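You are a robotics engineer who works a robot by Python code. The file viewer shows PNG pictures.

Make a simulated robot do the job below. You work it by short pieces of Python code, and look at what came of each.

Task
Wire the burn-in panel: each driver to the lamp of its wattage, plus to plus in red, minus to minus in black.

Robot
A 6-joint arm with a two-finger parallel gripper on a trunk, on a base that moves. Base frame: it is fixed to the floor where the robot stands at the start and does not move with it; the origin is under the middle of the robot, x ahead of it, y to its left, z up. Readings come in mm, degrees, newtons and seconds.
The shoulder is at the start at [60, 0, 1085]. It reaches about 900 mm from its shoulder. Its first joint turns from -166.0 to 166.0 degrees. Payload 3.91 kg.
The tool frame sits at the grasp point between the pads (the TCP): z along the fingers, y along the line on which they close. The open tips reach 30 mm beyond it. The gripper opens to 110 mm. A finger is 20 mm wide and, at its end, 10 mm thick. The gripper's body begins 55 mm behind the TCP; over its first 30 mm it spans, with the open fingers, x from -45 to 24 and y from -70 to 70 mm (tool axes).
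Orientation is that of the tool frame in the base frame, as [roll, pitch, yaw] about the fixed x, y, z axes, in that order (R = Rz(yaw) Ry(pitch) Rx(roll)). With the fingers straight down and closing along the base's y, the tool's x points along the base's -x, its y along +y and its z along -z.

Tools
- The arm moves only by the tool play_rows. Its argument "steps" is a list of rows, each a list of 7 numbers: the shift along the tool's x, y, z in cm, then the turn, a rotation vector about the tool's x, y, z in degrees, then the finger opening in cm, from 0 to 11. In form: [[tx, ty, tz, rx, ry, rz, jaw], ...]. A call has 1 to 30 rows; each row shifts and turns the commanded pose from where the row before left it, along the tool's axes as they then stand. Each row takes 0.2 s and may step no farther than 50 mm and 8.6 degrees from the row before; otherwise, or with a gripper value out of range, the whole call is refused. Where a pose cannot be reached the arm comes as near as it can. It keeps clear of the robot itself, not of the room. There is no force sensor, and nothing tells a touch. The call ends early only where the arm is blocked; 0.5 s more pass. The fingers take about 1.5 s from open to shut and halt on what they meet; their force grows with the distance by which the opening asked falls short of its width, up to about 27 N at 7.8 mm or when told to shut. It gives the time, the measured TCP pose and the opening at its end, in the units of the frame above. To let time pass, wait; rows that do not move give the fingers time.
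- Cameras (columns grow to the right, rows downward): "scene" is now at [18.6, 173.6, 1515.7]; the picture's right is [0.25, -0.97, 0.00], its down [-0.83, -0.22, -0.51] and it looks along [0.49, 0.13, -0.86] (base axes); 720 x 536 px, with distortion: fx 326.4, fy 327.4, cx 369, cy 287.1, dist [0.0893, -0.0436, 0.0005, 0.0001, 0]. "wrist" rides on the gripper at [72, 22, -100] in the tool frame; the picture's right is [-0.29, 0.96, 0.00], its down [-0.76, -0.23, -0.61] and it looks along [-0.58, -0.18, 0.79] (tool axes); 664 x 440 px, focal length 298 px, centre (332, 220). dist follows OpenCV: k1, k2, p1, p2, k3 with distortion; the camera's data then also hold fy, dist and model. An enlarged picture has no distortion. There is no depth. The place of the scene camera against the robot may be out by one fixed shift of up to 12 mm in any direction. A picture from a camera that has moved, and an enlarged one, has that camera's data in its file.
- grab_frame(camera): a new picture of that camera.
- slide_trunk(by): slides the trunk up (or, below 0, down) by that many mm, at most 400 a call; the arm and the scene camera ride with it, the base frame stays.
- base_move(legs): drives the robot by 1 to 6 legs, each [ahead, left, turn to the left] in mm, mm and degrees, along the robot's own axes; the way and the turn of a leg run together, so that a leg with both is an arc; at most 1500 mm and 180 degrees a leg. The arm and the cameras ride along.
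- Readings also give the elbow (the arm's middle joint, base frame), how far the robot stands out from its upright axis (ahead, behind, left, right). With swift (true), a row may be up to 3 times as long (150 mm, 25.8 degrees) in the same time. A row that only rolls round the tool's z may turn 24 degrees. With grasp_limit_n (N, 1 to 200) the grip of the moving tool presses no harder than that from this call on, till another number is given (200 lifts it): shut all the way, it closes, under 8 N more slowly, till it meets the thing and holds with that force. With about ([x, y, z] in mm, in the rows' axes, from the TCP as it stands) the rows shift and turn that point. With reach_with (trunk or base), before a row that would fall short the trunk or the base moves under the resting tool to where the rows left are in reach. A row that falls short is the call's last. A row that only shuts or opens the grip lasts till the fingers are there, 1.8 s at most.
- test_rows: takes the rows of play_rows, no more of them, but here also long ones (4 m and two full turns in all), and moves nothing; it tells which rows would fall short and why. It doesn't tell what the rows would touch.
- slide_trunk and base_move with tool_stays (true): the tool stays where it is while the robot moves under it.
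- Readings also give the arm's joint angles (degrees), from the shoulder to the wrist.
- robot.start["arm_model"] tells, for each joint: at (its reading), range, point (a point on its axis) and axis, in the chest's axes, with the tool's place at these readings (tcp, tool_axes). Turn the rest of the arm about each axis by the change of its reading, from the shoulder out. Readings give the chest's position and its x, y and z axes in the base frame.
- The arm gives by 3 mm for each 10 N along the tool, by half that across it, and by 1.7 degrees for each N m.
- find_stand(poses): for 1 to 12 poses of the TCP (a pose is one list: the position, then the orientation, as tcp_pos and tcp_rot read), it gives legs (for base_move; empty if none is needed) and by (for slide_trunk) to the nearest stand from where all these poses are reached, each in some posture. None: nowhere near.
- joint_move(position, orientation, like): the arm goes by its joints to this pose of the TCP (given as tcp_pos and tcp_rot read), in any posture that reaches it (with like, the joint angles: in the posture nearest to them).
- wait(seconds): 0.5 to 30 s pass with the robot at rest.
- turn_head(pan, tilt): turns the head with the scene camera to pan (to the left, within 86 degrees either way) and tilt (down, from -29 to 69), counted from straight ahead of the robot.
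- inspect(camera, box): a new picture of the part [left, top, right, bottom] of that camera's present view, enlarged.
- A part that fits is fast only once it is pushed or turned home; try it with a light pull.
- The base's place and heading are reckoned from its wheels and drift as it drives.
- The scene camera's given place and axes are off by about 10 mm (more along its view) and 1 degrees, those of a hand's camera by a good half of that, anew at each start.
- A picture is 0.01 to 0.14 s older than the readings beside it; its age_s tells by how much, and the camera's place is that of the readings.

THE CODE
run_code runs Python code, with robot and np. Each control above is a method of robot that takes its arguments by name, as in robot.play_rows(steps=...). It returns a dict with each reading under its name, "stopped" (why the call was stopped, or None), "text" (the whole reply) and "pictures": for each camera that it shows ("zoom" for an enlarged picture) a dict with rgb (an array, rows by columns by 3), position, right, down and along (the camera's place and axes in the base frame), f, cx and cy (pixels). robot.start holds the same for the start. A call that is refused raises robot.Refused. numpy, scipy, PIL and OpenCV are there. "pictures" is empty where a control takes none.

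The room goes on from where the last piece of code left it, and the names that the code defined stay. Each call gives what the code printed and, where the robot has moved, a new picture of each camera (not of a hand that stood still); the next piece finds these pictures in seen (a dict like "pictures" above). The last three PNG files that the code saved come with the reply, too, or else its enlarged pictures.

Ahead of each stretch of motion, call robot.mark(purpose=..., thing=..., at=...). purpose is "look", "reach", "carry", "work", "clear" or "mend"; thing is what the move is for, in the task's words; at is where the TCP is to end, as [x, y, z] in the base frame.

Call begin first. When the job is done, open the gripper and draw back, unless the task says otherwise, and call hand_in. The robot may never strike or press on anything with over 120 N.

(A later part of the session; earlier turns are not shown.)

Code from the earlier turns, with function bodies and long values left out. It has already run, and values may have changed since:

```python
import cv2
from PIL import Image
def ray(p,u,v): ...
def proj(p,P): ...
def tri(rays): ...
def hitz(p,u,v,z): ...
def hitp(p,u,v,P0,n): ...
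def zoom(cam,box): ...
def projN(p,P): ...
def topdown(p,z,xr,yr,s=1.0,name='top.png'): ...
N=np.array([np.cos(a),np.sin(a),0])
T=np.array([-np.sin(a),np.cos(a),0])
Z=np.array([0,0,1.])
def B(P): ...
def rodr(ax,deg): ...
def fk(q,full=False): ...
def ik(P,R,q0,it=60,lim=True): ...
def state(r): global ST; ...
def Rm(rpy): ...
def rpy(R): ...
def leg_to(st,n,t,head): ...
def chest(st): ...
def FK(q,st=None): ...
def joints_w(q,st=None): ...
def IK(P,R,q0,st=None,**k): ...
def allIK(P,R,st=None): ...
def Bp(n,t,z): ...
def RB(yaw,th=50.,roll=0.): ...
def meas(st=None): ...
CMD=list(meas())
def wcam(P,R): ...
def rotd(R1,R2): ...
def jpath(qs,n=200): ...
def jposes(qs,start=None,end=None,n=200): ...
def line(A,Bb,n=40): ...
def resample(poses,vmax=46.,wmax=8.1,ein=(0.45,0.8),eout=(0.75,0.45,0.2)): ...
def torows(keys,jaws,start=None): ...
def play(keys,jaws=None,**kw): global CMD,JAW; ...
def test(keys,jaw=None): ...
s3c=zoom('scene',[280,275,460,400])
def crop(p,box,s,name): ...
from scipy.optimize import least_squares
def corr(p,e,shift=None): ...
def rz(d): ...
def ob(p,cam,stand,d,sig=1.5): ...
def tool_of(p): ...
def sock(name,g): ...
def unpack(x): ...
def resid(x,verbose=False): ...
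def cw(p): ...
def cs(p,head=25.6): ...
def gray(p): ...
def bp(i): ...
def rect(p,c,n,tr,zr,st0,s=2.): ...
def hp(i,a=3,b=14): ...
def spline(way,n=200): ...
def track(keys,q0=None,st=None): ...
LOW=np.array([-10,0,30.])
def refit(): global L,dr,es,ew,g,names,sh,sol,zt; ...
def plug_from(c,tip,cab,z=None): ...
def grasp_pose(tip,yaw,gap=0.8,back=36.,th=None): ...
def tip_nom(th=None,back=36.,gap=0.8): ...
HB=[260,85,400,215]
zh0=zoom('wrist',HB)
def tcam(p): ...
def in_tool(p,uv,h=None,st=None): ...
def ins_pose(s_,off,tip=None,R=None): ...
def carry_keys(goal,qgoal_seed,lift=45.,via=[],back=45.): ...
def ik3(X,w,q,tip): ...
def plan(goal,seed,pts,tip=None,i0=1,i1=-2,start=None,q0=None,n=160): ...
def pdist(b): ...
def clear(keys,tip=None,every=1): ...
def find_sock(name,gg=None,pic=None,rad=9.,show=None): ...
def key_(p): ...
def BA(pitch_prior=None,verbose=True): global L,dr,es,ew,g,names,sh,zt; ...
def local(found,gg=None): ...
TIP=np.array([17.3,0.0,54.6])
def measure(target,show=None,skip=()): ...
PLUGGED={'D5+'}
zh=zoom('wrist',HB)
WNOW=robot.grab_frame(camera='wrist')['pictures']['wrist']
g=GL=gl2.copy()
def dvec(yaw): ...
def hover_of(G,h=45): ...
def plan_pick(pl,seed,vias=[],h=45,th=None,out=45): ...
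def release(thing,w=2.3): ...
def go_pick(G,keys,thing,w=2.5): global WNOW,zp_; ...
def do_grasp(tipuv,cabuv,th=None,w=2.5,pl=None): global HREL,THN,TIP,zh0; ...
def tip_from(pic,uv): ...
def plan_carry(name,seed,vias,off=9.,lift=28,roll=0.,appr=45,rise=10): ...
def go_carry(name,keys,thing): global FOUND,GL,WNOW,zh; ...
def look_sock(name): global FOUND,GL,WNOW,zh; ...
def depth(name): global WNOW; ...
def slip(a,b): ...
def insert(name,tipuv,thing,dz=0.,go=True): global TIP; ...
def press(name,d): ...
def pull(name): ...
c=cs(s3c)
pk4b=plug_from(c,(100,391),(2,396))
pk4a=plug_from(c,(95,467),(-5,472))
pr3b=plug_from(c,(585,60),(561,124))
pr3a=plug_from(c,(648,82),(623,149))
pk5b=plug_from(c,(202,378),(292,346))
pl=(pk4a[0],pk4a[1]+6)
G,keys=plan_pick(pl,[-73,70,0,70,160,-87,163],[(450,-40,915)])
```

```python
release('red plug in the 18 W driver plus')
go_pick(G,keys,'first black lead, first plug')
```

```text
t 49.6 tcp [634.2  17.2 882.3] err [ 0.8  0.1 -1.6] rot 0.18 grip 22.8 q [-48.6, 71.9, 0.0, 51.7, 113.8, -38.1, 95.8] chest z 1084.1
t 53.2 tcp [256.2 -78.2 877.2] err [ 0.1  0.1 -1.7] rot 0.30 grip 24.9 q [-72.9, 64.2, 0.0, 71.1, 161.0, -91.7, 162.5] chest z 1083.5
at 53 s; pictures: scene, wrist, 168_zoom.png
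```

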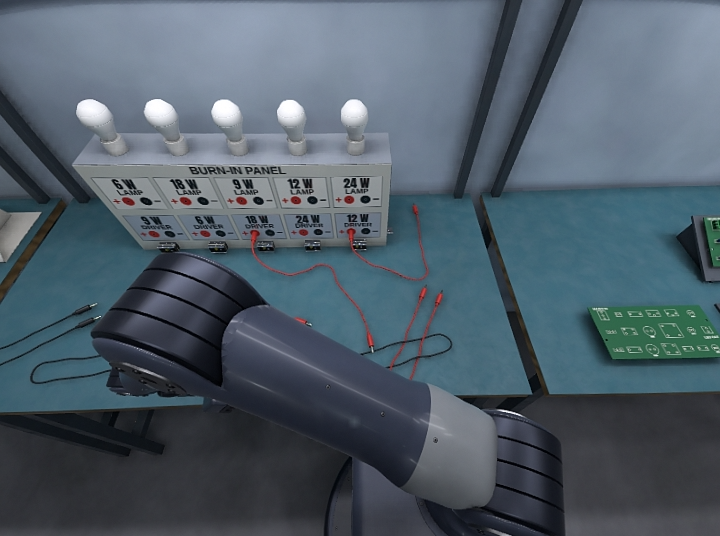

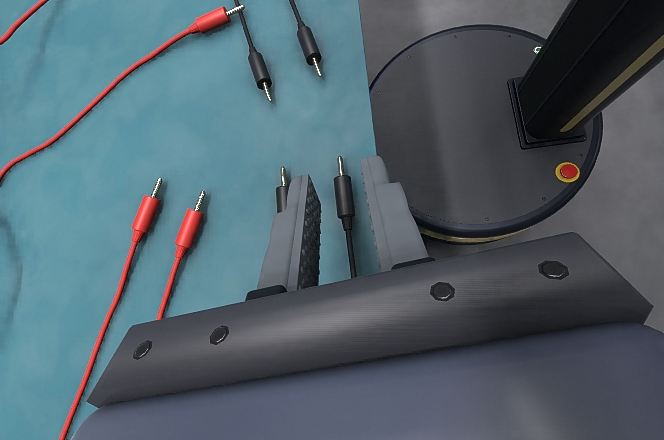

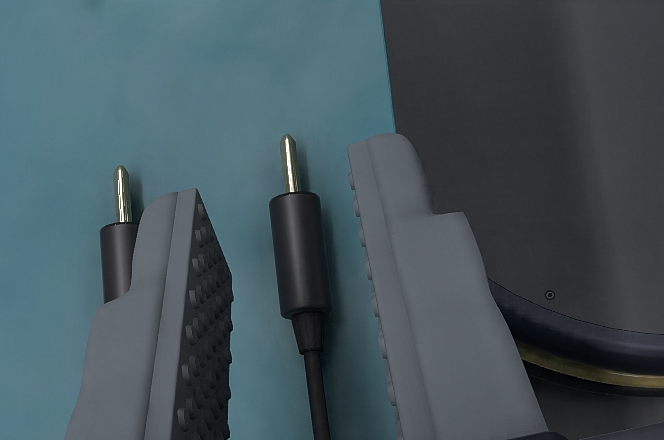

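```python
tp,yw=plug_from(cw(zp_),(288,134),(311,352))
ctr=tp-36*dvec(yw); yw2=max(yw+3,-85.); pl=(ctr+36*dvec(yw2),yw2); print(IK(*grasp_pose(*pl),ST['joint angles']))
do_grasp(None,None,pl=pl)
keys=plan_carry('D5-',[-22,55,0,96,40,-24,156],[(380,-185,885),(500,-255,890)]); clear(keys,None,2); print(len(keys),test(keys))
Image.fromarray(zh0['rgb']).save('a.png')
```

```text
plug tip [ 266.  -139.6  805.8] yaw -89.2 len 53.9
(array([-71.1,  70. ,   0. ,  69.8, 161.1, -87.5, 164.2]), np.float64(0.010449964620089226))
t 54.6 tcp [264.2 -87.6 827.4] err [0.2 0.1 0.2] rot 0.25 grip 24.9 q [-71.3, 70.3, 0.0, 69.5, 161.1, -87.6, 164.1] chest z 1083.5
t 55.6 tcp [264.7 -87.2 827.4] err [0.7 0.4 0.2] rot 0.43 grip 10.6 q [-71.3, 70.4, 0.0, 69.4, 161.0, -87.7, 164.1] chest z 1083.5
axis rel. TCP [-20.7 -21.7 -21.2]
q from [-71.2  70.1   0.   69.7 161.2 -87.5 164.2] to [-21.5  53.2   0.   98.9  38.5 -25.3 157.8] ik err 0.0 limit margin 2.8
tip [ 269. -140.  823.] tilt 50 hand: over bench 17, from panel 337
tip [ 274. -142.  847.] tilt 51 hand: over bench 39, from panel 352
tip [ 304. -153.  866.] tilt 54 hand: over bench 54, from panel 353
tip [ 359. -176.  882.] tilt 58 hand: over bench 68, from panel 307
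tip [ 410. -202.  887.] tilt 59 hand: over bench 73, from panel 265
tip [ 470. -241.  890.] tilt 56 hand: over bench 79, from panel 211
tip [ 538. -269.  887.] tilt 53 hand: over bench 78, from panel 148
tip [ 608. -284.  873.] tilt 50 hand: over bench 66, from panel 83
tip [ 652. -285.  863.] tilt 50 hand: over bench 57, from panel 40
tip [ 660. -285.  861.] tilt 50 hand: over bench 55, from panel 32
18 every row is in reach
at 56 s; pictures: scene, wrist, a.png
```

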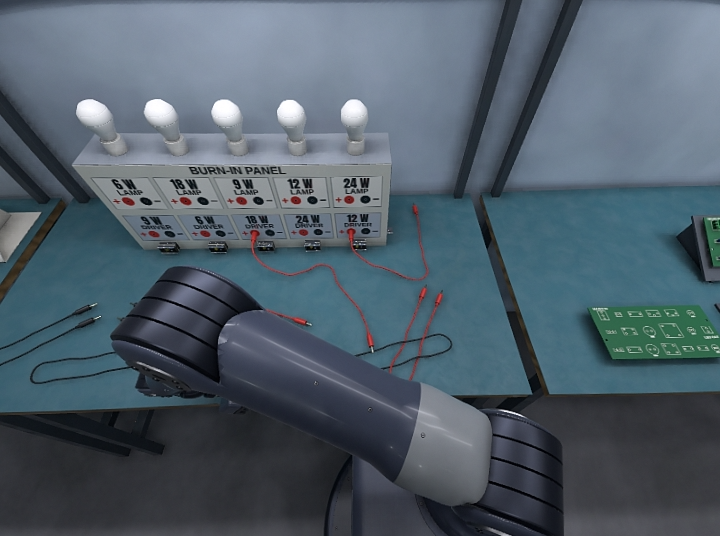

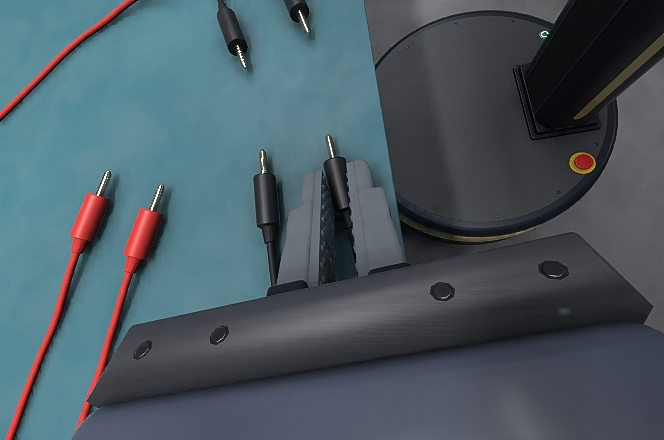

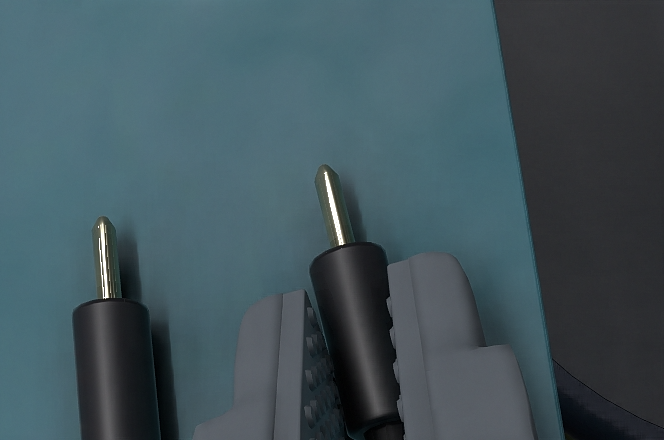

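```python
go_carry('D5-',keys,'black plug to the 12 W driver minus')
```

```text
t 59.7 tcp [ 607.  -287.1  882.1] err [-0.2 -2.5 -0.4] rot 0.22 grip 10.5 q [-21.5, 53.4, 0.0, 99.0, 38.3, -25.7, 157.9] chest z 1084.6
sockets ['D4+', 'D4-', 'D5-'] fit px 0.8 [668.3  -0.5   0.1 860. ]
expected tip px [329.8 167.5] socket px [297.9 116. ]
at 60 s; pictures: scene, wrist, a.png
```

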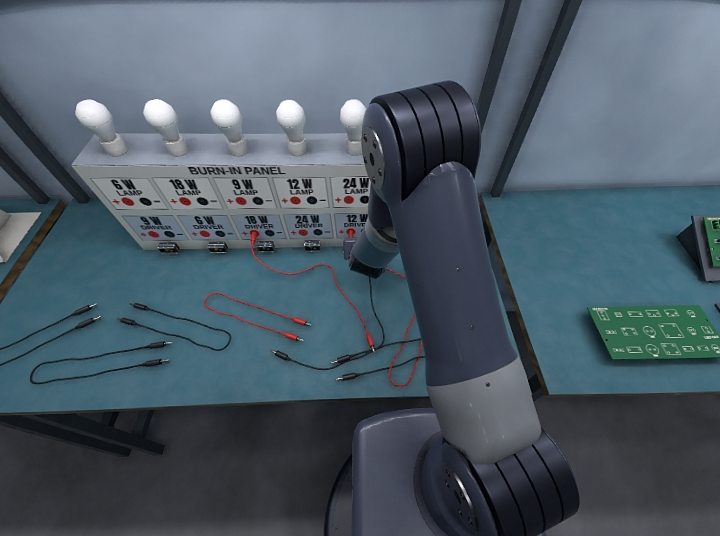

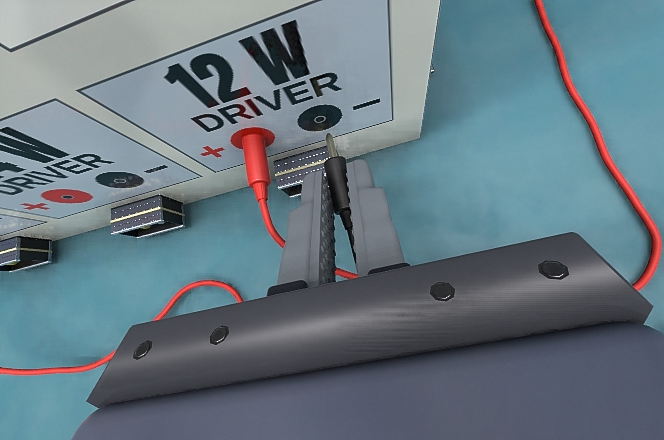

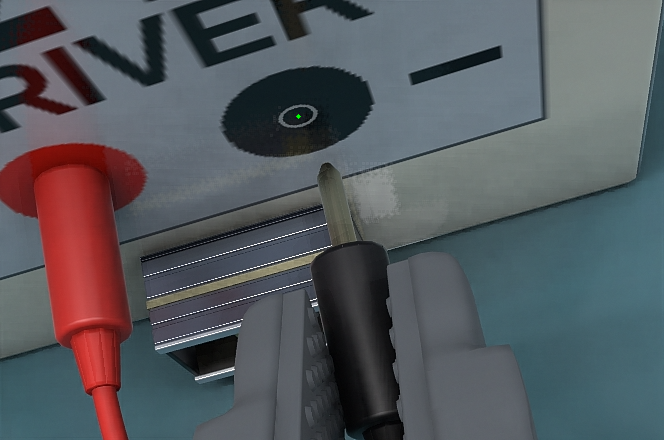

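```python
insert('D5-',(326,163),'black plug into the 12 W driver minus')
zq=zoom('scene',[260,290,440,410]); Image.fromarray(zq['rgb']).save('c.png')
```

```text
TIP [18.2 -0.4 54.6] err [-9.1 -2.8 -0.8]
t 60.9 tcp [ 617.3 -283.6  881.4] err [-3.5 -1.8 -1.9] rot 0.22 grip 10.5 q [-21.5, 54.1, 0.0, 96.6, 41.1, -24.2, 154.9] chest z 1084.5
started [ 1.6  0.7 -1.2] 2 slip (0, 0, 1.0)
NOT PRESSED
at 61 s; pictures: scene, wrist, a.png, c.png
```

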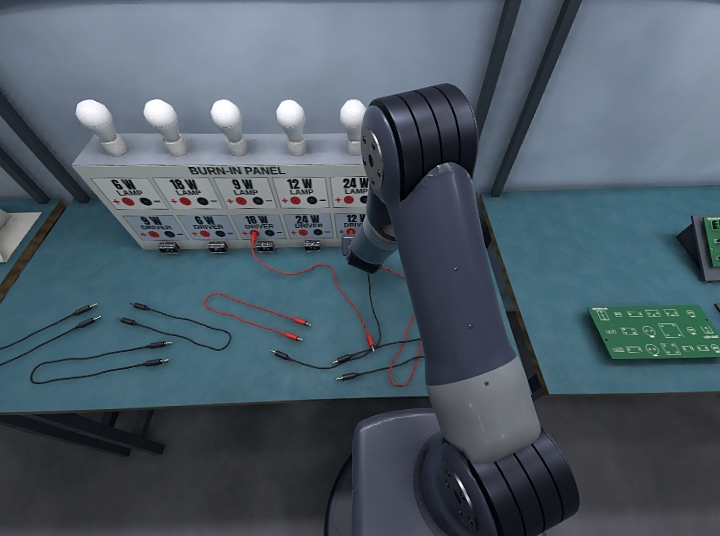

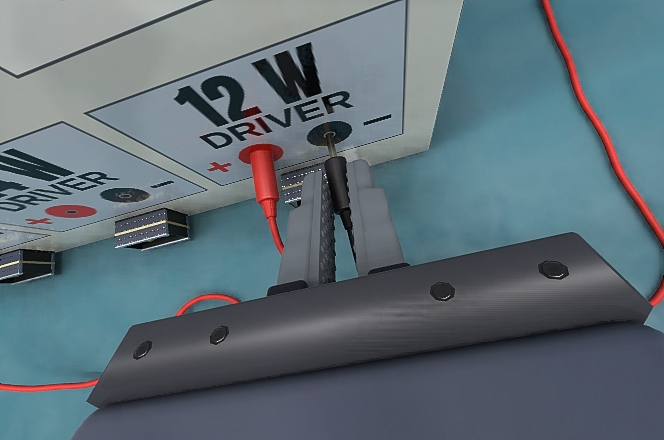

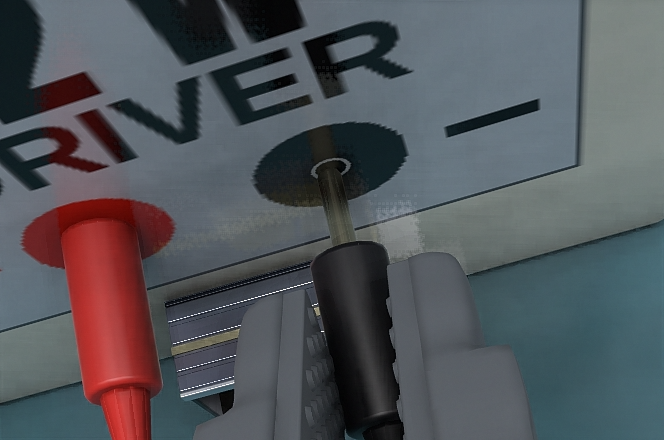

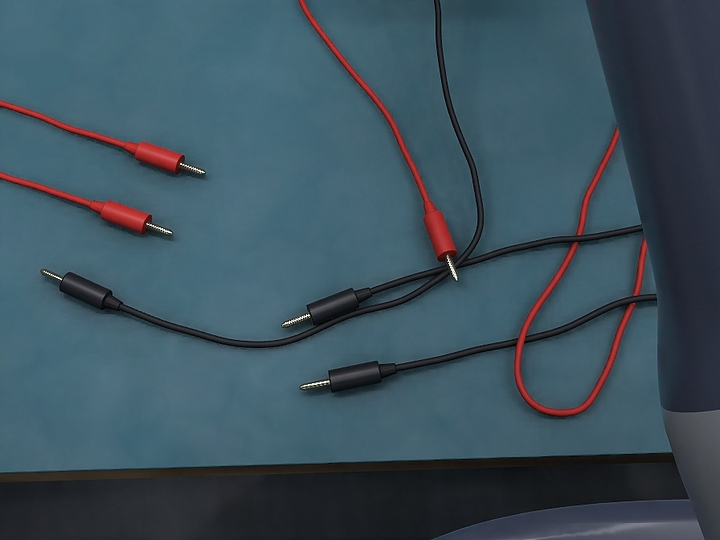

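```python
def restart(name,d):
    R=CMD[1]; P0=CMD[0]-d[1]*T-d[2]*1.2*Z
    play([(P0-2*N,R),(P0,R)],0.0)
    d,z1_,n=depth(name); s_=slip(zh,z1_); print('started',d,n,'slip',s_); Image.fromarray(z1_['rgb']).save('a.png')
    if d[0]<2.6 or abs(s_[0])>3 or abs(s_[1])>3: print('NOT PRESSED'); return False
    return press(name,d)
restart('D5-',np.array([1.6,0.7,-1.2]))
```

```text
t 61.6 tcp [ 620.4 -283.4  882.8] err [-0.4 -0.9 -1.9] rot 0.28 grip 10.5 q [-21.2, 53.9, 0.0, 96.4, 41.0, -23.8, 154.7] chest z 1084.4
started [ 3.6 -0.   0.6] 2 slip (0, 0, 1.0)
t 62.6 tcp [ 633.7 -284.   883.3] err [-6.2 -1.5 -1.4] rot 0.55 grip 10.5 q [-20.6, 54.9, 0.0, 93.4, 43.9, -21.8, 151.2] chest z 1084.7
pressed [16.9 -0.6  1.1] 2 slip (0, 0, 0.99)
t 63.5 tcp [ 633.4 -284.1  882.9] err [ 1.9 -1.6 -1.8] rot 0.14 grip 10.5 q [-20.7, 54.8, 0.0, 94.1, 41.9, -22.7, 153.2] chest z 1084.9
pulled [16.7 -0.8  1.2] 2 slip (0, 0, 0.99)
HOLDS
at 63 s; pictures: scene, wrist, a.png, b.png
```

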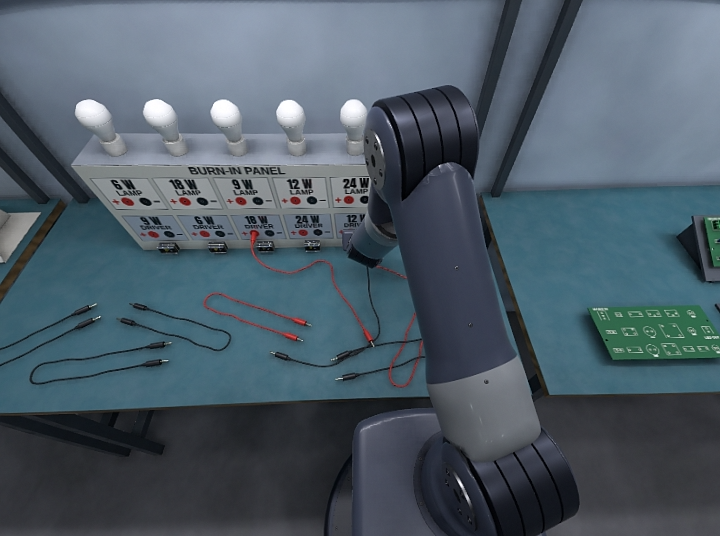

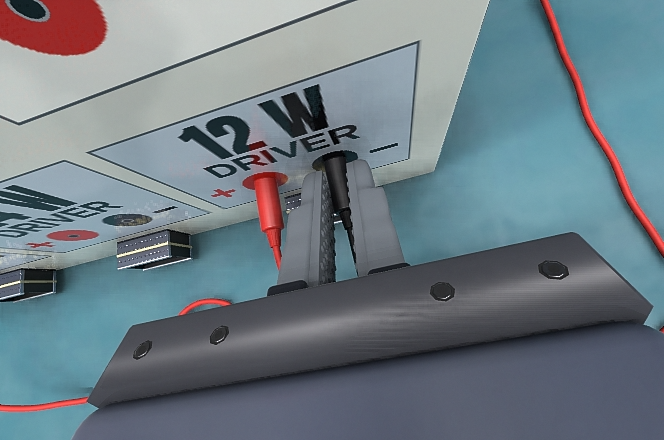

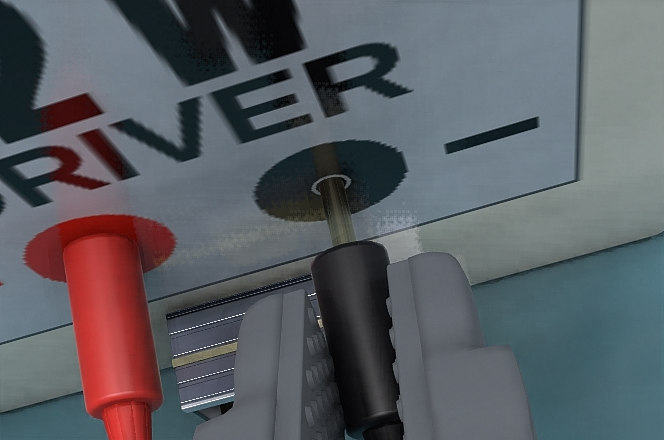

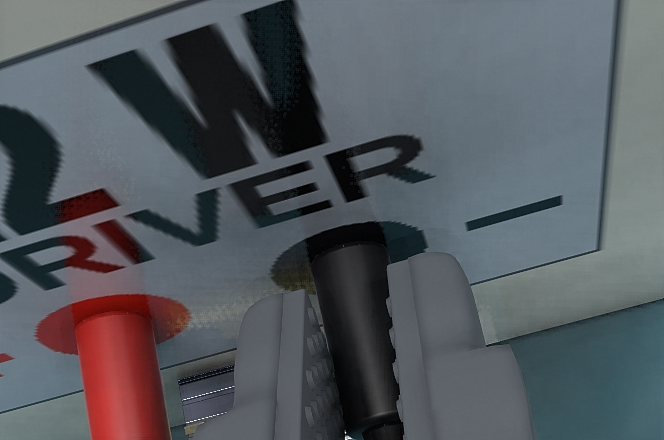

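```python
def insert(name,tipuv,thing):
    global TIP
    TIP=tip_from(zh,tipuv); Pt,Rt=tool_of(zh); err=B(Pt+Rt@TIP-sock(name,GL)); print('TIP',TIP,'err',err)
    robot.mark(purpose='work',thing=thing,at=[float(v) for v in CMD[0]+(17.6-err[0])*N])
    Nn=rz(GL[2])@N; P0=CMD[0]-err[0]*Nn-err[1]*T-err[2]*Z; R=CMD[1]
    play([(P0+(err[0]-3)/2*Nn,R),(P0-3*Nn,R)],0.0)
    d,z1_,n=depth(name,True); print('near',d,n)
    P0=CMD[0]-d[0]*Nn-0.85*d[1]*T-0.85*d[2]*Z
    play([(P0-1*Nn,R),(P0+2*Nn,R),(P0+4.5*Nn,R)],0.0)
    d,z1_,n=depth(name); s_=slip(zh,z1_); print('started',d,n,'slip',s_); Image.fromarray(z1_['rgb']).save('a.png')
    if d[0]<2.6 or abs(s_[0])>3 or abs(s_[1])>3: print('NOT PRESSED'); return False
    return press(name,d)
def depth(name,own=False):
    global WNOW
    WNOW=robot.grab_frame(camera='wrist')['pictures']['wrist']
    found={}
    for nm in FOUND:
        if nm==name and not own: continue
        f=find_sock(nm,GL,rad=6)
        if f and f[2]>0.5: found[nm]=f
    z_=zoom('wrist',HB); Pt,Rt=tool_of(z_)
    gl=local(found,GL)[0] if len(found)>=2 else GL
    return B(Pt+Rt@TIP-sock(name,gl)),z_,len(found)
def local(found,gg=None):
    gg=g if gg is None else gg; cams={k:cw(f[0]) for k,f in found.items()}
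    def mk(x): return gg+np.r_[x[0],x[1],x[3],0,0,x[2],x[2]]
    def res(x): return np.r_[np.concatenate([(proj(cams[k],sock(k,mk(x)))-f[1])/1.5 for k,f in found.items()]),x[3]/0.12,x[:3]/10]
    s=least_squares(res,np.zeros(4)); return mk(s.x),np.abs(s.fun[:-4]).max()*1.5
zq=zoom('scene',[260,290,440,410])
pl=plug_from(cs(zq),(300,387),(396,367))
G,keys=plan_pick(pl,[-6,60,0,121,80,50,-2],[(450,-270,915)]); clear(keys,LOW,2); print(len(keys),test(keys+[G]))
Image.fromarray(zq['rgb']).save('a.png')
```

```text
plug tip [ 278.7 -205.4  805.8] yaw 100.3 len 54.1
q from [-20.8  54.5   0.   94.5  41.8 -22.8 153.5] to [ -2.8  48.6   0.  127.7  78.4  50.7   4.6] ik err 0.0 limit margin 18.5
tip [ 635. -282.  871.] tilt 50 hand: over bench 71, from panel 21
tip [ 592. -282.  894.] tilt 46 hand: over bench 91, from panel 60
tip [ 553. -280.  904.] tilt 40 hand: over bench 99, from panel 93
tip [ 510. -276.  911.] tilt 34 hand: over bench 106, from panel 130
tip [ 467. -272.  915.] tilt 30 hand: over bench 110, from panel 166
tip [ 422. -268.  914.] tilt 28 hand: over bench 110, from panel 197
tip [ 366. -264.  907.] tilt 30 hand: over bench 105, from panel 241
tip [ 312. -259.  894.] tilt 38 hand: over bench 93, from panel 283
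tip [ 288. -253.  875.] tilt 49 hand: over bench 75, from panel 299
tip [ 287. -248.  852.] tilt 50 hand: over bench 52, from panel 300
19 every row is in reach
at 63 s; pictures: scene, wrist, a.png
```

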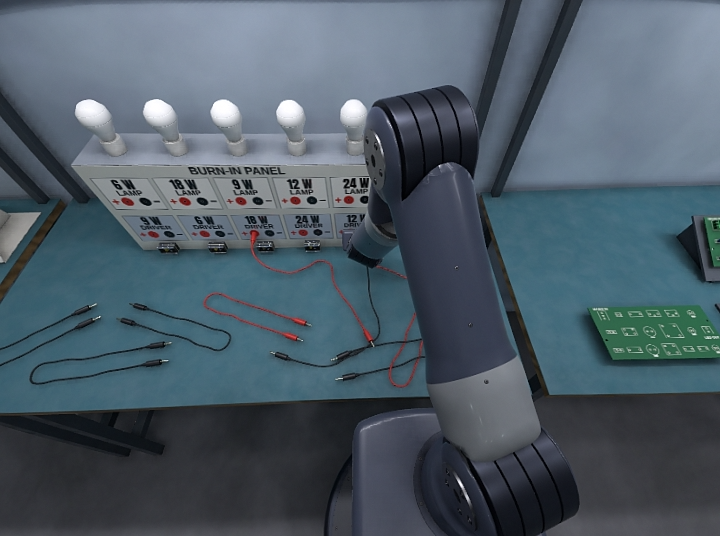

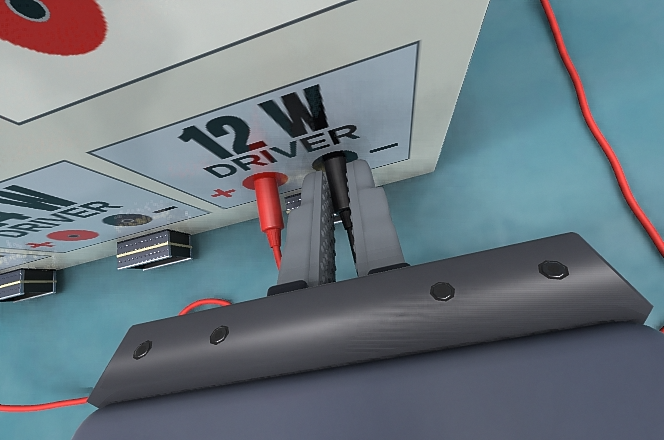

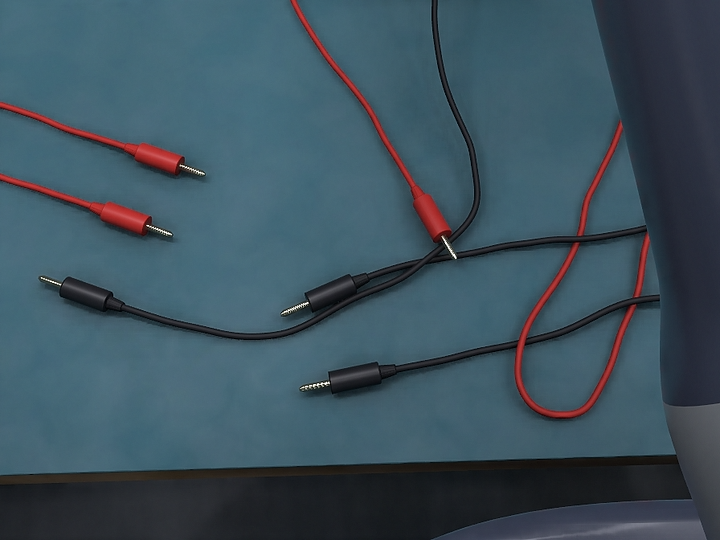

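```python
release('black plug in the 12 W driver minus')
go_pick(G,keys,'second black lead, first plug')
```

```text
t 64.2 tcp [ 633.2 -283.9  884.3] err [ 0.2 -1.4 -0.4] rot 0.23 grip 22.8 q [-20.7, 54.7, 0.0, 94.1, 42.1, -22.6, 153.0] chest z 1083.9
t 68.4 tcp [ 288.9 -264.   878.4] err [-0.6  0.2 -0.5] rot 0.25 grip 24.8 q [-3.0, 48.6, 0.0, 127.6, 78.4, 50.7, 4.8] chest z 1083.9
at 68 s; pictures: scene, wrist, 211_zoom.png
```

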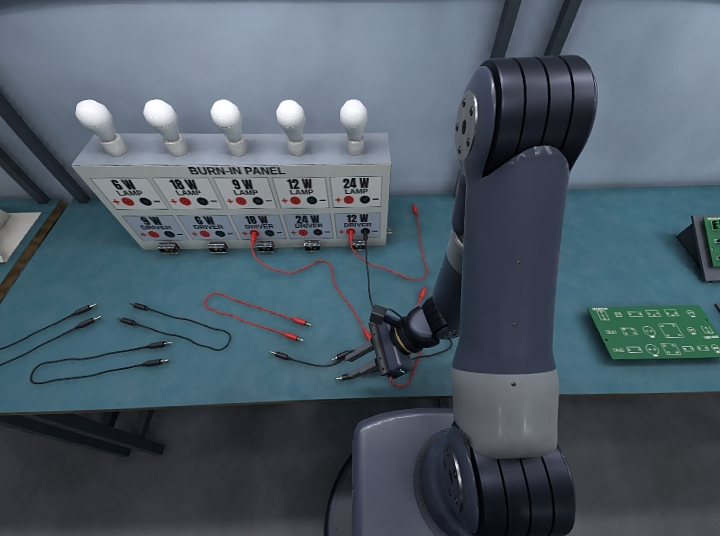

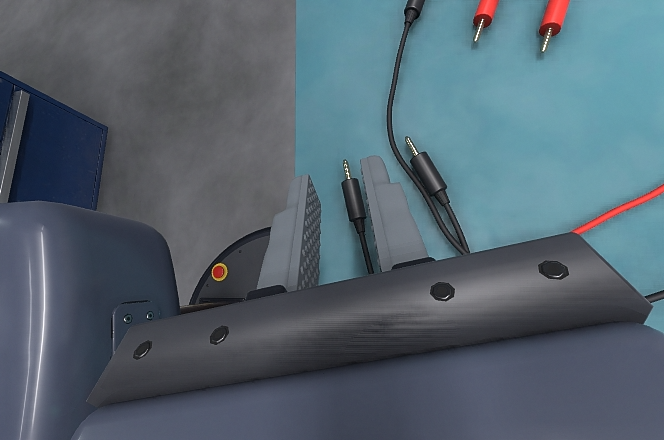

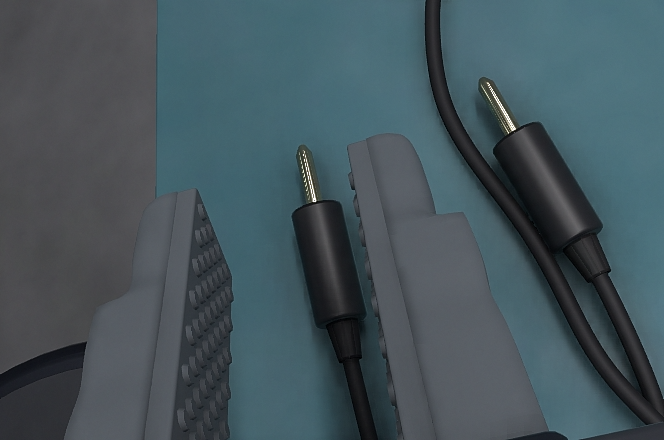

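```python
WCH=WNOW; stCH=ST
do_grasp((302,145),(350,360))
keys=plan_carry('D4-',[-36,60,0,83,77,-27,129],[(330,-200,890),(480,-175,905)]); clear(keys,None,3); t_=test(keys); print(len(keys),t_)
Image.fromarray(zh0['rgb']).save('b.png')
if t_.startswith('every') and ST['grip_width']>9.5: go_carry('D4-',keys,'black plug to the 24 W driver minus')
```

```text
plug tip [ 277.9 -207.1  805.8] yaw 100.2 len 54.4
t 69.6 tcp [ 286.9 -258.9  827.9] err [-0.3 -0.3  0.7] rot 0.34 grip 24.8 q [-4.3, 60.2, 0.0, 124.4, 86.6, 49.6, -6.1] chest z 1083.9
t 70.4 tcp [ 286.7 -258.8  827.9] err [-0.5 -0.2  0.7] rot 0.18 grip 11.2 q [-4.3, 60.2, 0.0, 124.6, 87.3, 49.6, -6.4] chest z 1083.9
axis rel. TCP [-21.2 -21.1 -21.2]
q from [ -4.5  60.    0.  124.5  87.1  49.6  -6. ] to [-37.2  58.1   0.   85.5  75.3 -27.8 131.6] ik err 0.0 limit margin 22.1
tip [ 278. -207.  822.] tilt 50 hand: over bench 16, from panel 302
tip [ 321. -201.  887.] tilt 37 hand: over bench 87, from panel 280
tip [ 391. -190.  900.] tilt 31 hand: over bench 103, from panel 237
tip [ 460. -178.  905.] tilt 32 hand: over bench 106, from panel 196
tip [ 521. -166.  899.] tilt 37 hand: over bench 98, from panel 152
tip [ 578. -154.  881.] tilt 44 hand: over bench 77, from panel 107
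tip [ 637. -151.  865.] tilt 50 hand: over bench 59, from panel 55
tip [ 660. -151.  860.] tilt 50 hand: over bench 54, from panel 32
21 every row is in reach
t 75.1 tcp [ 605.8 -152.6  881.1] err [-1.2 -1.3 -0.1] rot 0.14 grip 11.3 q [-37.0, 57.9, 0.0, 85.9, 74.9, -27.6, 131.8] chest z 1083.8
sockets ['D3-', 'D4+', 'D4-'] fit px 0.8 [667.8  -2.5   0.  861.2]
expected tip px [329.8 167.5] socket px [325.3 102.4]
at 75 s; pictures: scene, wrist, b.png, a.png
```

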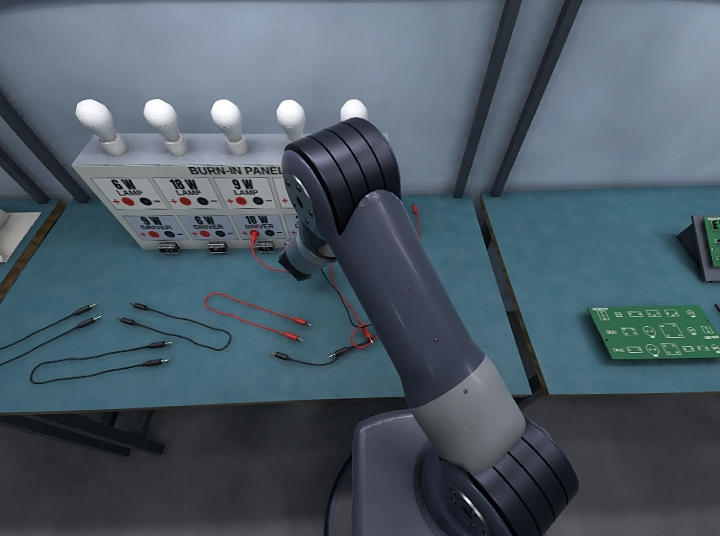

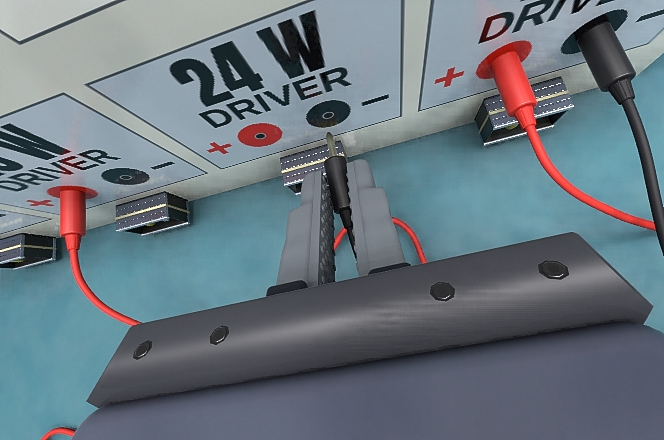

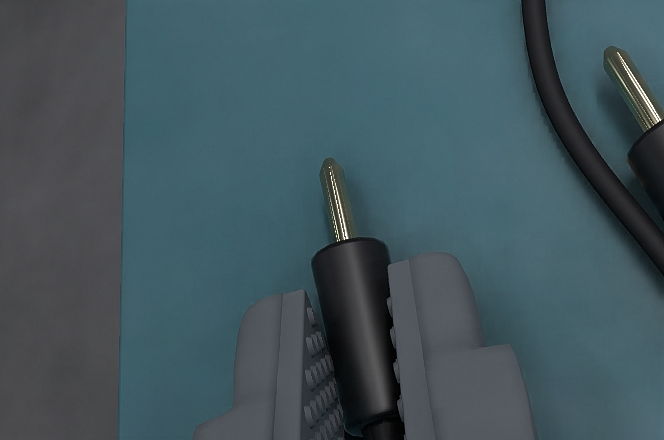

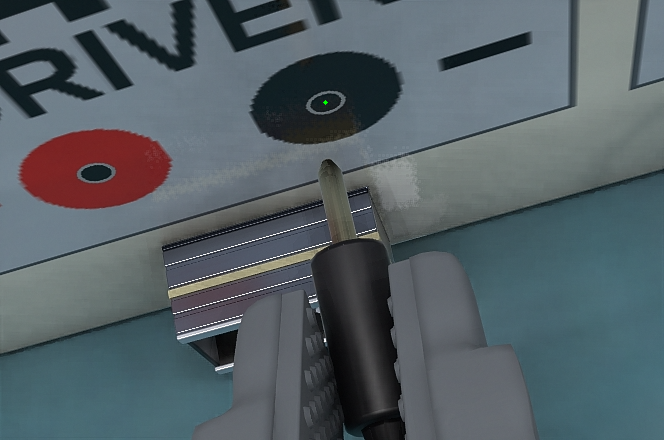

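```python
insert('D4-',(327,159),'black plug into the 24 W driver minus')
zq=zoom('scene',[260,250,440,400]); Image.fromarray(zq['rgb']).save('c.png')
```

```text
TIP [18.6 -0.1 55.1] err [-8.8  1.9 -1.8]
t 76.1 tcp [ 613.  -152.8  882.6] err [ 0.2  0.3 -0.4] rot 0.14 grip 11.3 q [-36.5, 58.1, 0.0, 85.0, 75.6, -27.1, 130.5] chest z 1083.8
near [-2.7  0.1 -0.7] 3
t 77.2 tcp [ 619.7 -154.   883.4] err [-0.3 -0.7 -0.1] rot 0.14 grip 11.3 q [-36.0, 58.5, 0.0, 83.8, 76.5, -26.7, 129.0] chest z 1083.9
started [ 4.2 -0.1  0. ] 2 slip (0, 0, 1.0)
t 78.3 tcp [ 633.1 -153.4  882.2] err [-6.  -0.2 -1.3] rot 0.42 grip 11.3 q [-35.0, 59.6, 0.0, 80.9, 79.7, -25.5, 124.7] chest z 1084.0
pressed [17.6  0.   0.1] 2 slip (0, 1, 0.99)
t 79.0 tcp [ 632.9 -153.4  881.9] err [ 2.  -0.2 -1.6] rot 0.22 grip 11.3 q [-35.1, 59.4, 0.0, 81.5, 78.3, -25.8, 126.4] chest z 1083.8
pulled [17.7  0.1 -0.2] 2 slip (0, 1, 0.99)
HOLDS
at 79 s; pictures: scene, wrist, a.png, b.png, c.png
```

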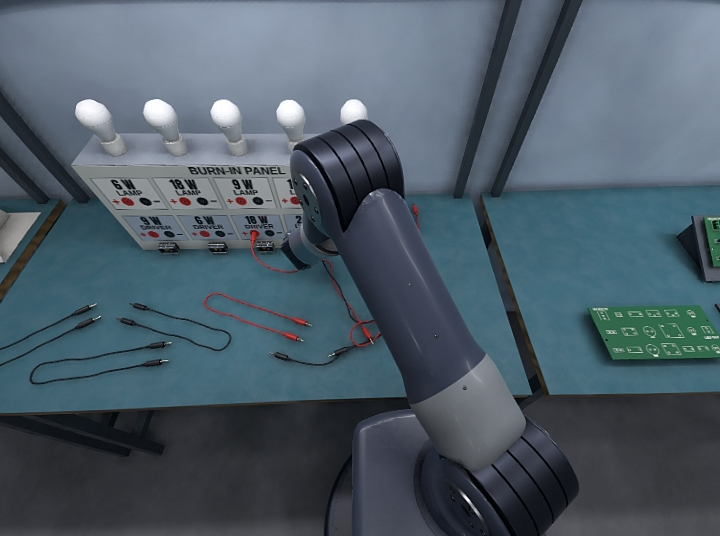

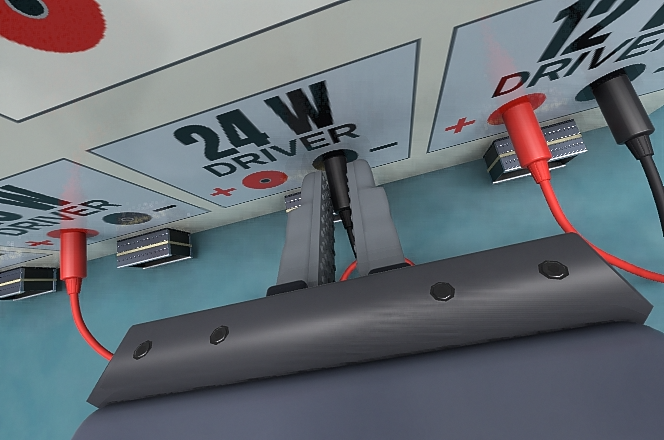

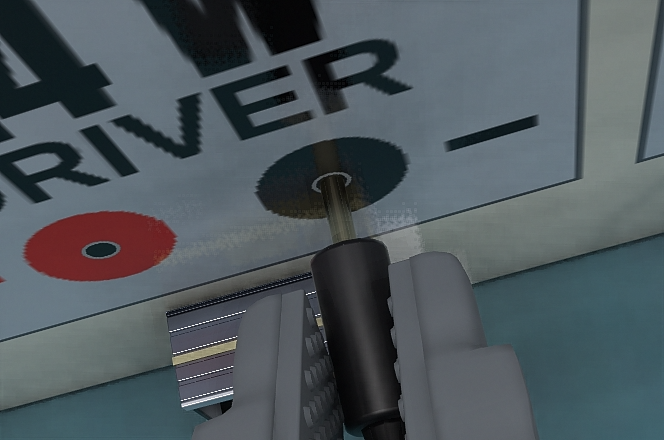

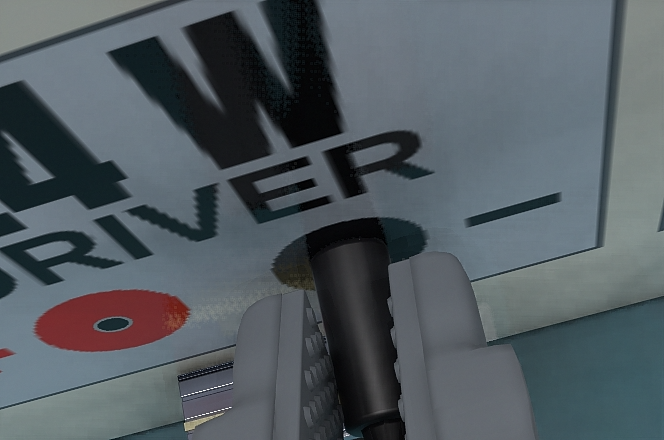

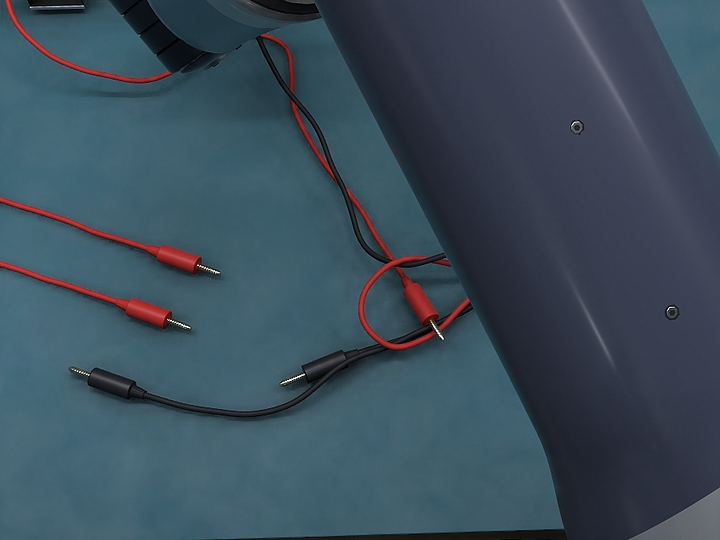

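```python
Rv=RB(-35); Pv=Bp(505,-410,915)-Rv@LOW
print(allIK(Pv,Rv))
a_=B(CMD[0]+CMD[1]@LOW-45*CMD[1][:,2])
poses,qs=plan((Pv,Rv),[-20,40,0,120,70,-40,160],[a_,(545,-290,920),(508,-404,917)],tip=LOW)
keys=resample(poses,vmax=42,wmax=7.8); clear(keys,LOW,3); t_=test(keys); print(t_)
if t_.startswith('every'):
    release('black plug in the 24 W driver minus')
    robot.mark(purpose='reach',thing='third red lead, first plug',at=[float(v) for v in Pv-100*Z])
    play(keys,2.5)
```

```text
[array([-22.8,  37.4,   0. , 117.6, -99.8,  40.5, -32.8]), array([-22.9,  37.4,   0. , 117.6,  80.3, -40.5, 147.2])]
q from [-35.3  59.1   0.   82.   78.  -26.1 126.9] to [-22.9  37.4   0.  117.6  80.3 -40.5 147.2] ik err 0.0 limit margin 24.8
tip [ 635. -153.  868.] tilt 50 hand: over bench 68, from panel 21
tip [ 572. -211.  911.] tilt 50 hand: over bench 111, from panel 81
tip [ 534. -321.  920.] tilt 49 hand: over bench 119, from panel 112
tip [ 508. -404.  917.] tilt 50 hand: over bench 117, from panel 142
tip [ 505. -410.  915.] tilt 50 hand: over bench 115, from panel 147
every row is in reach
t 79.7 tcp [ 633.5 -153.2  882.3] err [ 1.1  0.  -1.2] rot 0.21 grip 23.0 q [-35.1, 59.5, 0.0, 81.4, 78.4, -25.9, 126.3] chest z 1084.4
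t 82.4 tcp [ 491.8 -399.8  941. ] err [ 0.4  0.7 -0.9] rot 0.17 grip 25.0 q [-22.9, 37.7, 0.0, 117.3, 80.4, -40.5, 147.0] chest z 1084.2
at 82 s; pictures: scene, wrist
```

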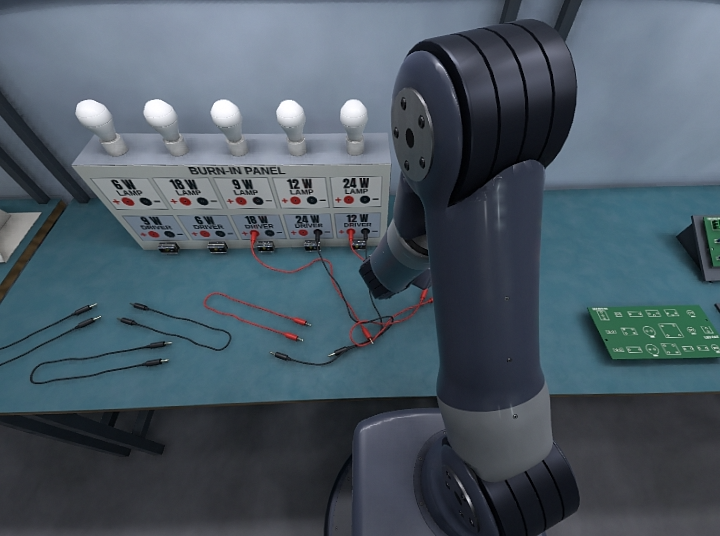

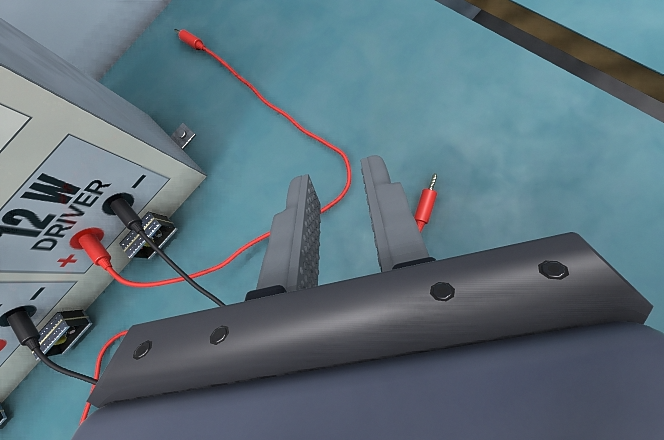

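```python
WNOW=seen['wrist']; zq=zoom('scene',[330,265,460,365]); zp_=zoom('wrist',[340,140,500,260]); zr4=zoom('wrist',[140,0,260,80])
```

```text
at 82 s; pictures: 251_zoom.png, 252_zoom.png, 253_zoom.png
```

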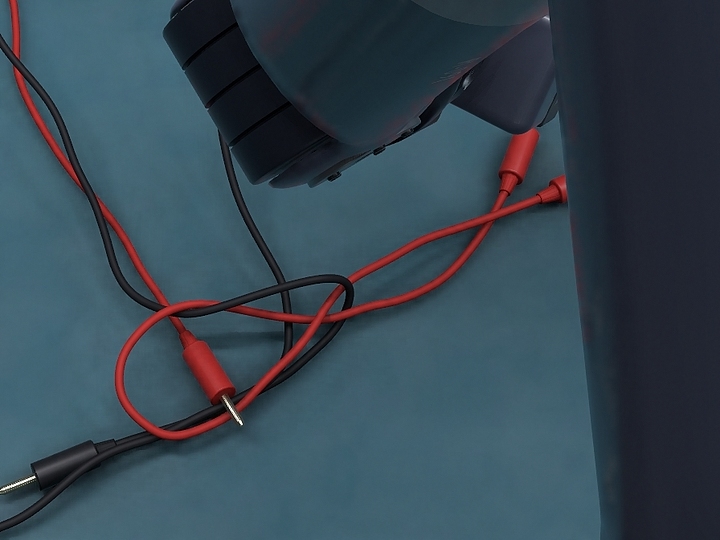

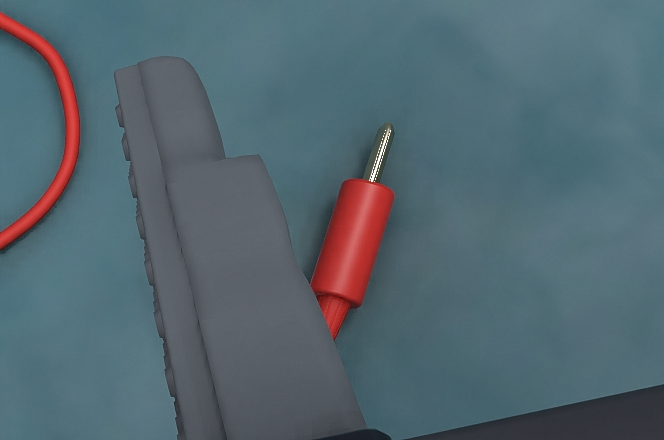

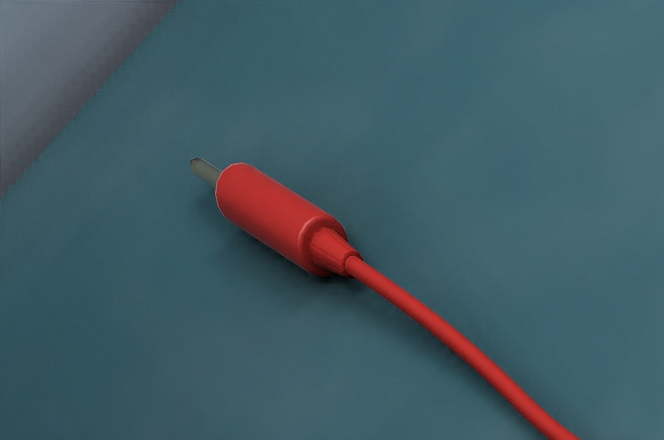

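```python
pl=plug_from(cw(zp_),(390,124),(327,331)); pr4=plug_from(cw(zr4),(191,160),(353,266))
G=grasp_pose(*pl); print(allIK(*G)); H=hover_of(G); keys=resample(line(CMD,H),vmax=35,wmax=7.5); qs,e=track(keys+[G]); print(qs,e.max())
print(B(hitz(cs(zq),520,150,806)),B(hitz(cs(zq),507,190,806)))
```

```text
plug tip [ 491.5 -487.4  805.8] yaw -65.8 len 52.1
plug tip [ 841.5 -439.9  805.8] yaw 4.6 len 55.6
[array([-22.3,  60. ,   0. , 104.8, -80.4,  50.9, -19.7]), array([-22.4,  60. ,   0. , 104.8,  99.7, -50.9, 160.3])]
[[-23.4  39.    0.  116.5  83.2 -42.1 147.5]
 [-23.9  41.4   0.  115.1  87.7 -44.5 148.7]
 [-24.2  44.4   0.  113.1  93.1 -47.2 150. ]
 [-24.2  47.3   0.  110.9  98.4 -49.6 151.3]
 [-23.9  49.4   0.  109.1 102.2 -51.2 152.2]
 [-23.7  50.7   0.  108.  104.4 -52.2 152.7]
 [-23.6  51.3   0.  107.5 105.4 -52.6 152.9]
 [-22.4  60.    0.  104.8  99.7 -50.9 160.3]] 0.0427656816112629
[ 498.7 -431.7  806. ] [ 476.3 -422.7  806. ]
at 82 s; pictures: none, as the robot has not moved
```

```python
go_pick(G,keys,'third red lead, first plug',2.1)
```

```text
t 84.0 tcp [ 465.2 -433.3  878. ] err [-2.2  0.5 -1.5] rot 0.11 grip 21.4 q [-23.6, 51.4, 0.0, 107.8, 105.3, -52.6, 153.3] chest z 1084.1
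at 84 s; pictures: scene, wrist, 256_zoom.png
```

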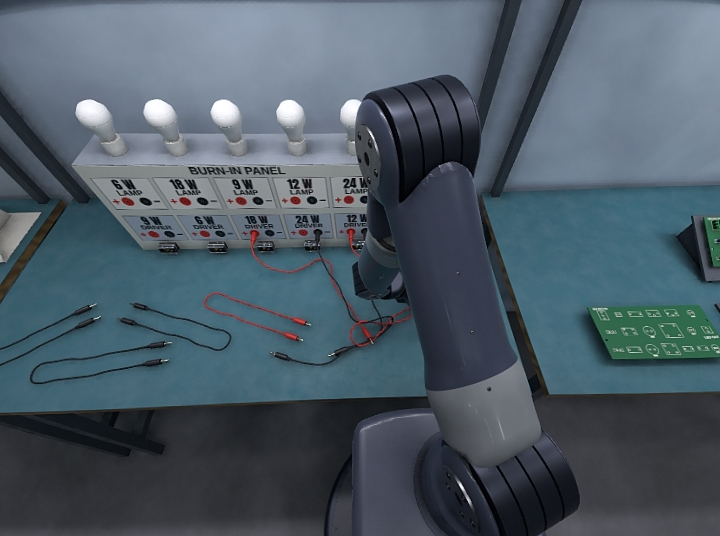

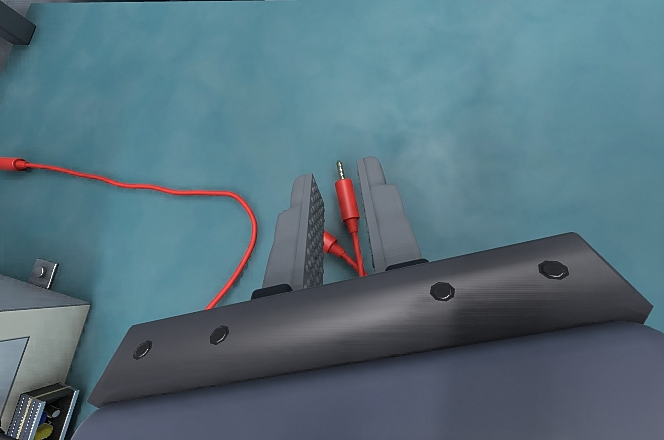

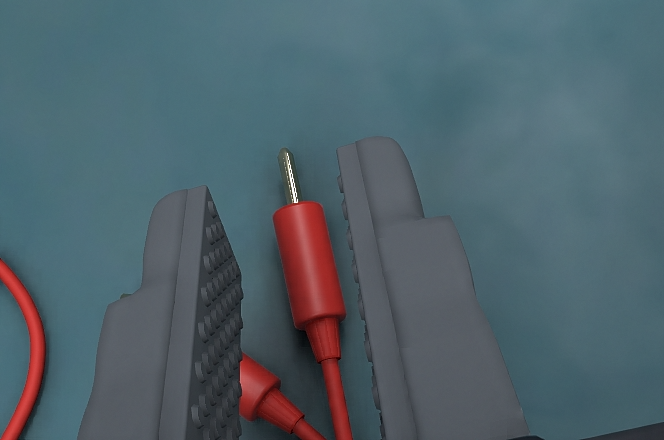

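```python
do_grasp((284,148),(329,359),w=2.1)
keys=plan_carry('D4+',[-40,62,0,77,87,-29,121],[(490,-420,890),(520,-240,910),(565,-135,893)]); clear(keys,None,3); t_=test(keys); print(len(keys),t_)
Image.fromarray(zh0['rgb']).save('b.png')
if t_.startswith('every') and ST['grip_width']>9.5: go_carry('D4+',keys,'red plug to the 24 W driver plus')
```

```text
plug tip [ 493.3 -486.7  805.8] yaw -66.4 len 53.6
t 85.3 tcp [ 471.8 -439.2  825.8] err [-0.8 -0.  -1.4] rot 0.38 grip 21.4 q [-22.4, 60.4, 0.0, 104.4, 100.4, -51.3, 160.0] chest z 1084.2
t 85.8 tcp [ 472.2 -440.9  826.7] err [-0.4 -1.7 -0.5] rot 0.18 grip 11.2 q [-22.4, 60.2, 0.0, 104.4, 100.4, -50.9, 160.0] chest z 1084.2
axis rel. TCP [-20.  -21.5 -21.2]
q from [-22.5  60.2   0.  104.  100.8 -51.2 159.7] to [-40.9  60.    0.   80.4  84.9 -29.5 124. ] ik err 0.0 limit margin 12.3
tip [ 494. -487.  823.] tilt 50 hand: over bench 17, from panel 149
tip [ 490. -422.  890.] tilt 48 hand: over bench 84, from panel 176
tip [ 503. -314.  906.] tilt 47 hand: over bench 101, from panel 173
tip [ 535. -190.  906.] tilt 48 hand: over bench 101, from panel 152
tip [ 608. -113.  873.] tilt 50 hand: over bench 67, from panel 84
tip [ 659. -113.  861.] tilt 50 hand: over bench 55, from panel 33
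16 every row is in reach
t 89.5 tcp [ 605.2 -113.5  882.3] err [-1.  -0.5  0.1] rot 0.14 grip 11.1 q [-40.9, 59.9, 0.0, 80.9, 84.0, -29.7, 125.0] chest z 1084.2
sockets ['D3-', 'D4+'] fit px 0.4 [670.2  -2.5  -0.  861.3]
expected tip px [329.4 166.7] socket px [311.1  98.5]
at 89 s; pictures: scene, wrist, b.png, a.png
```

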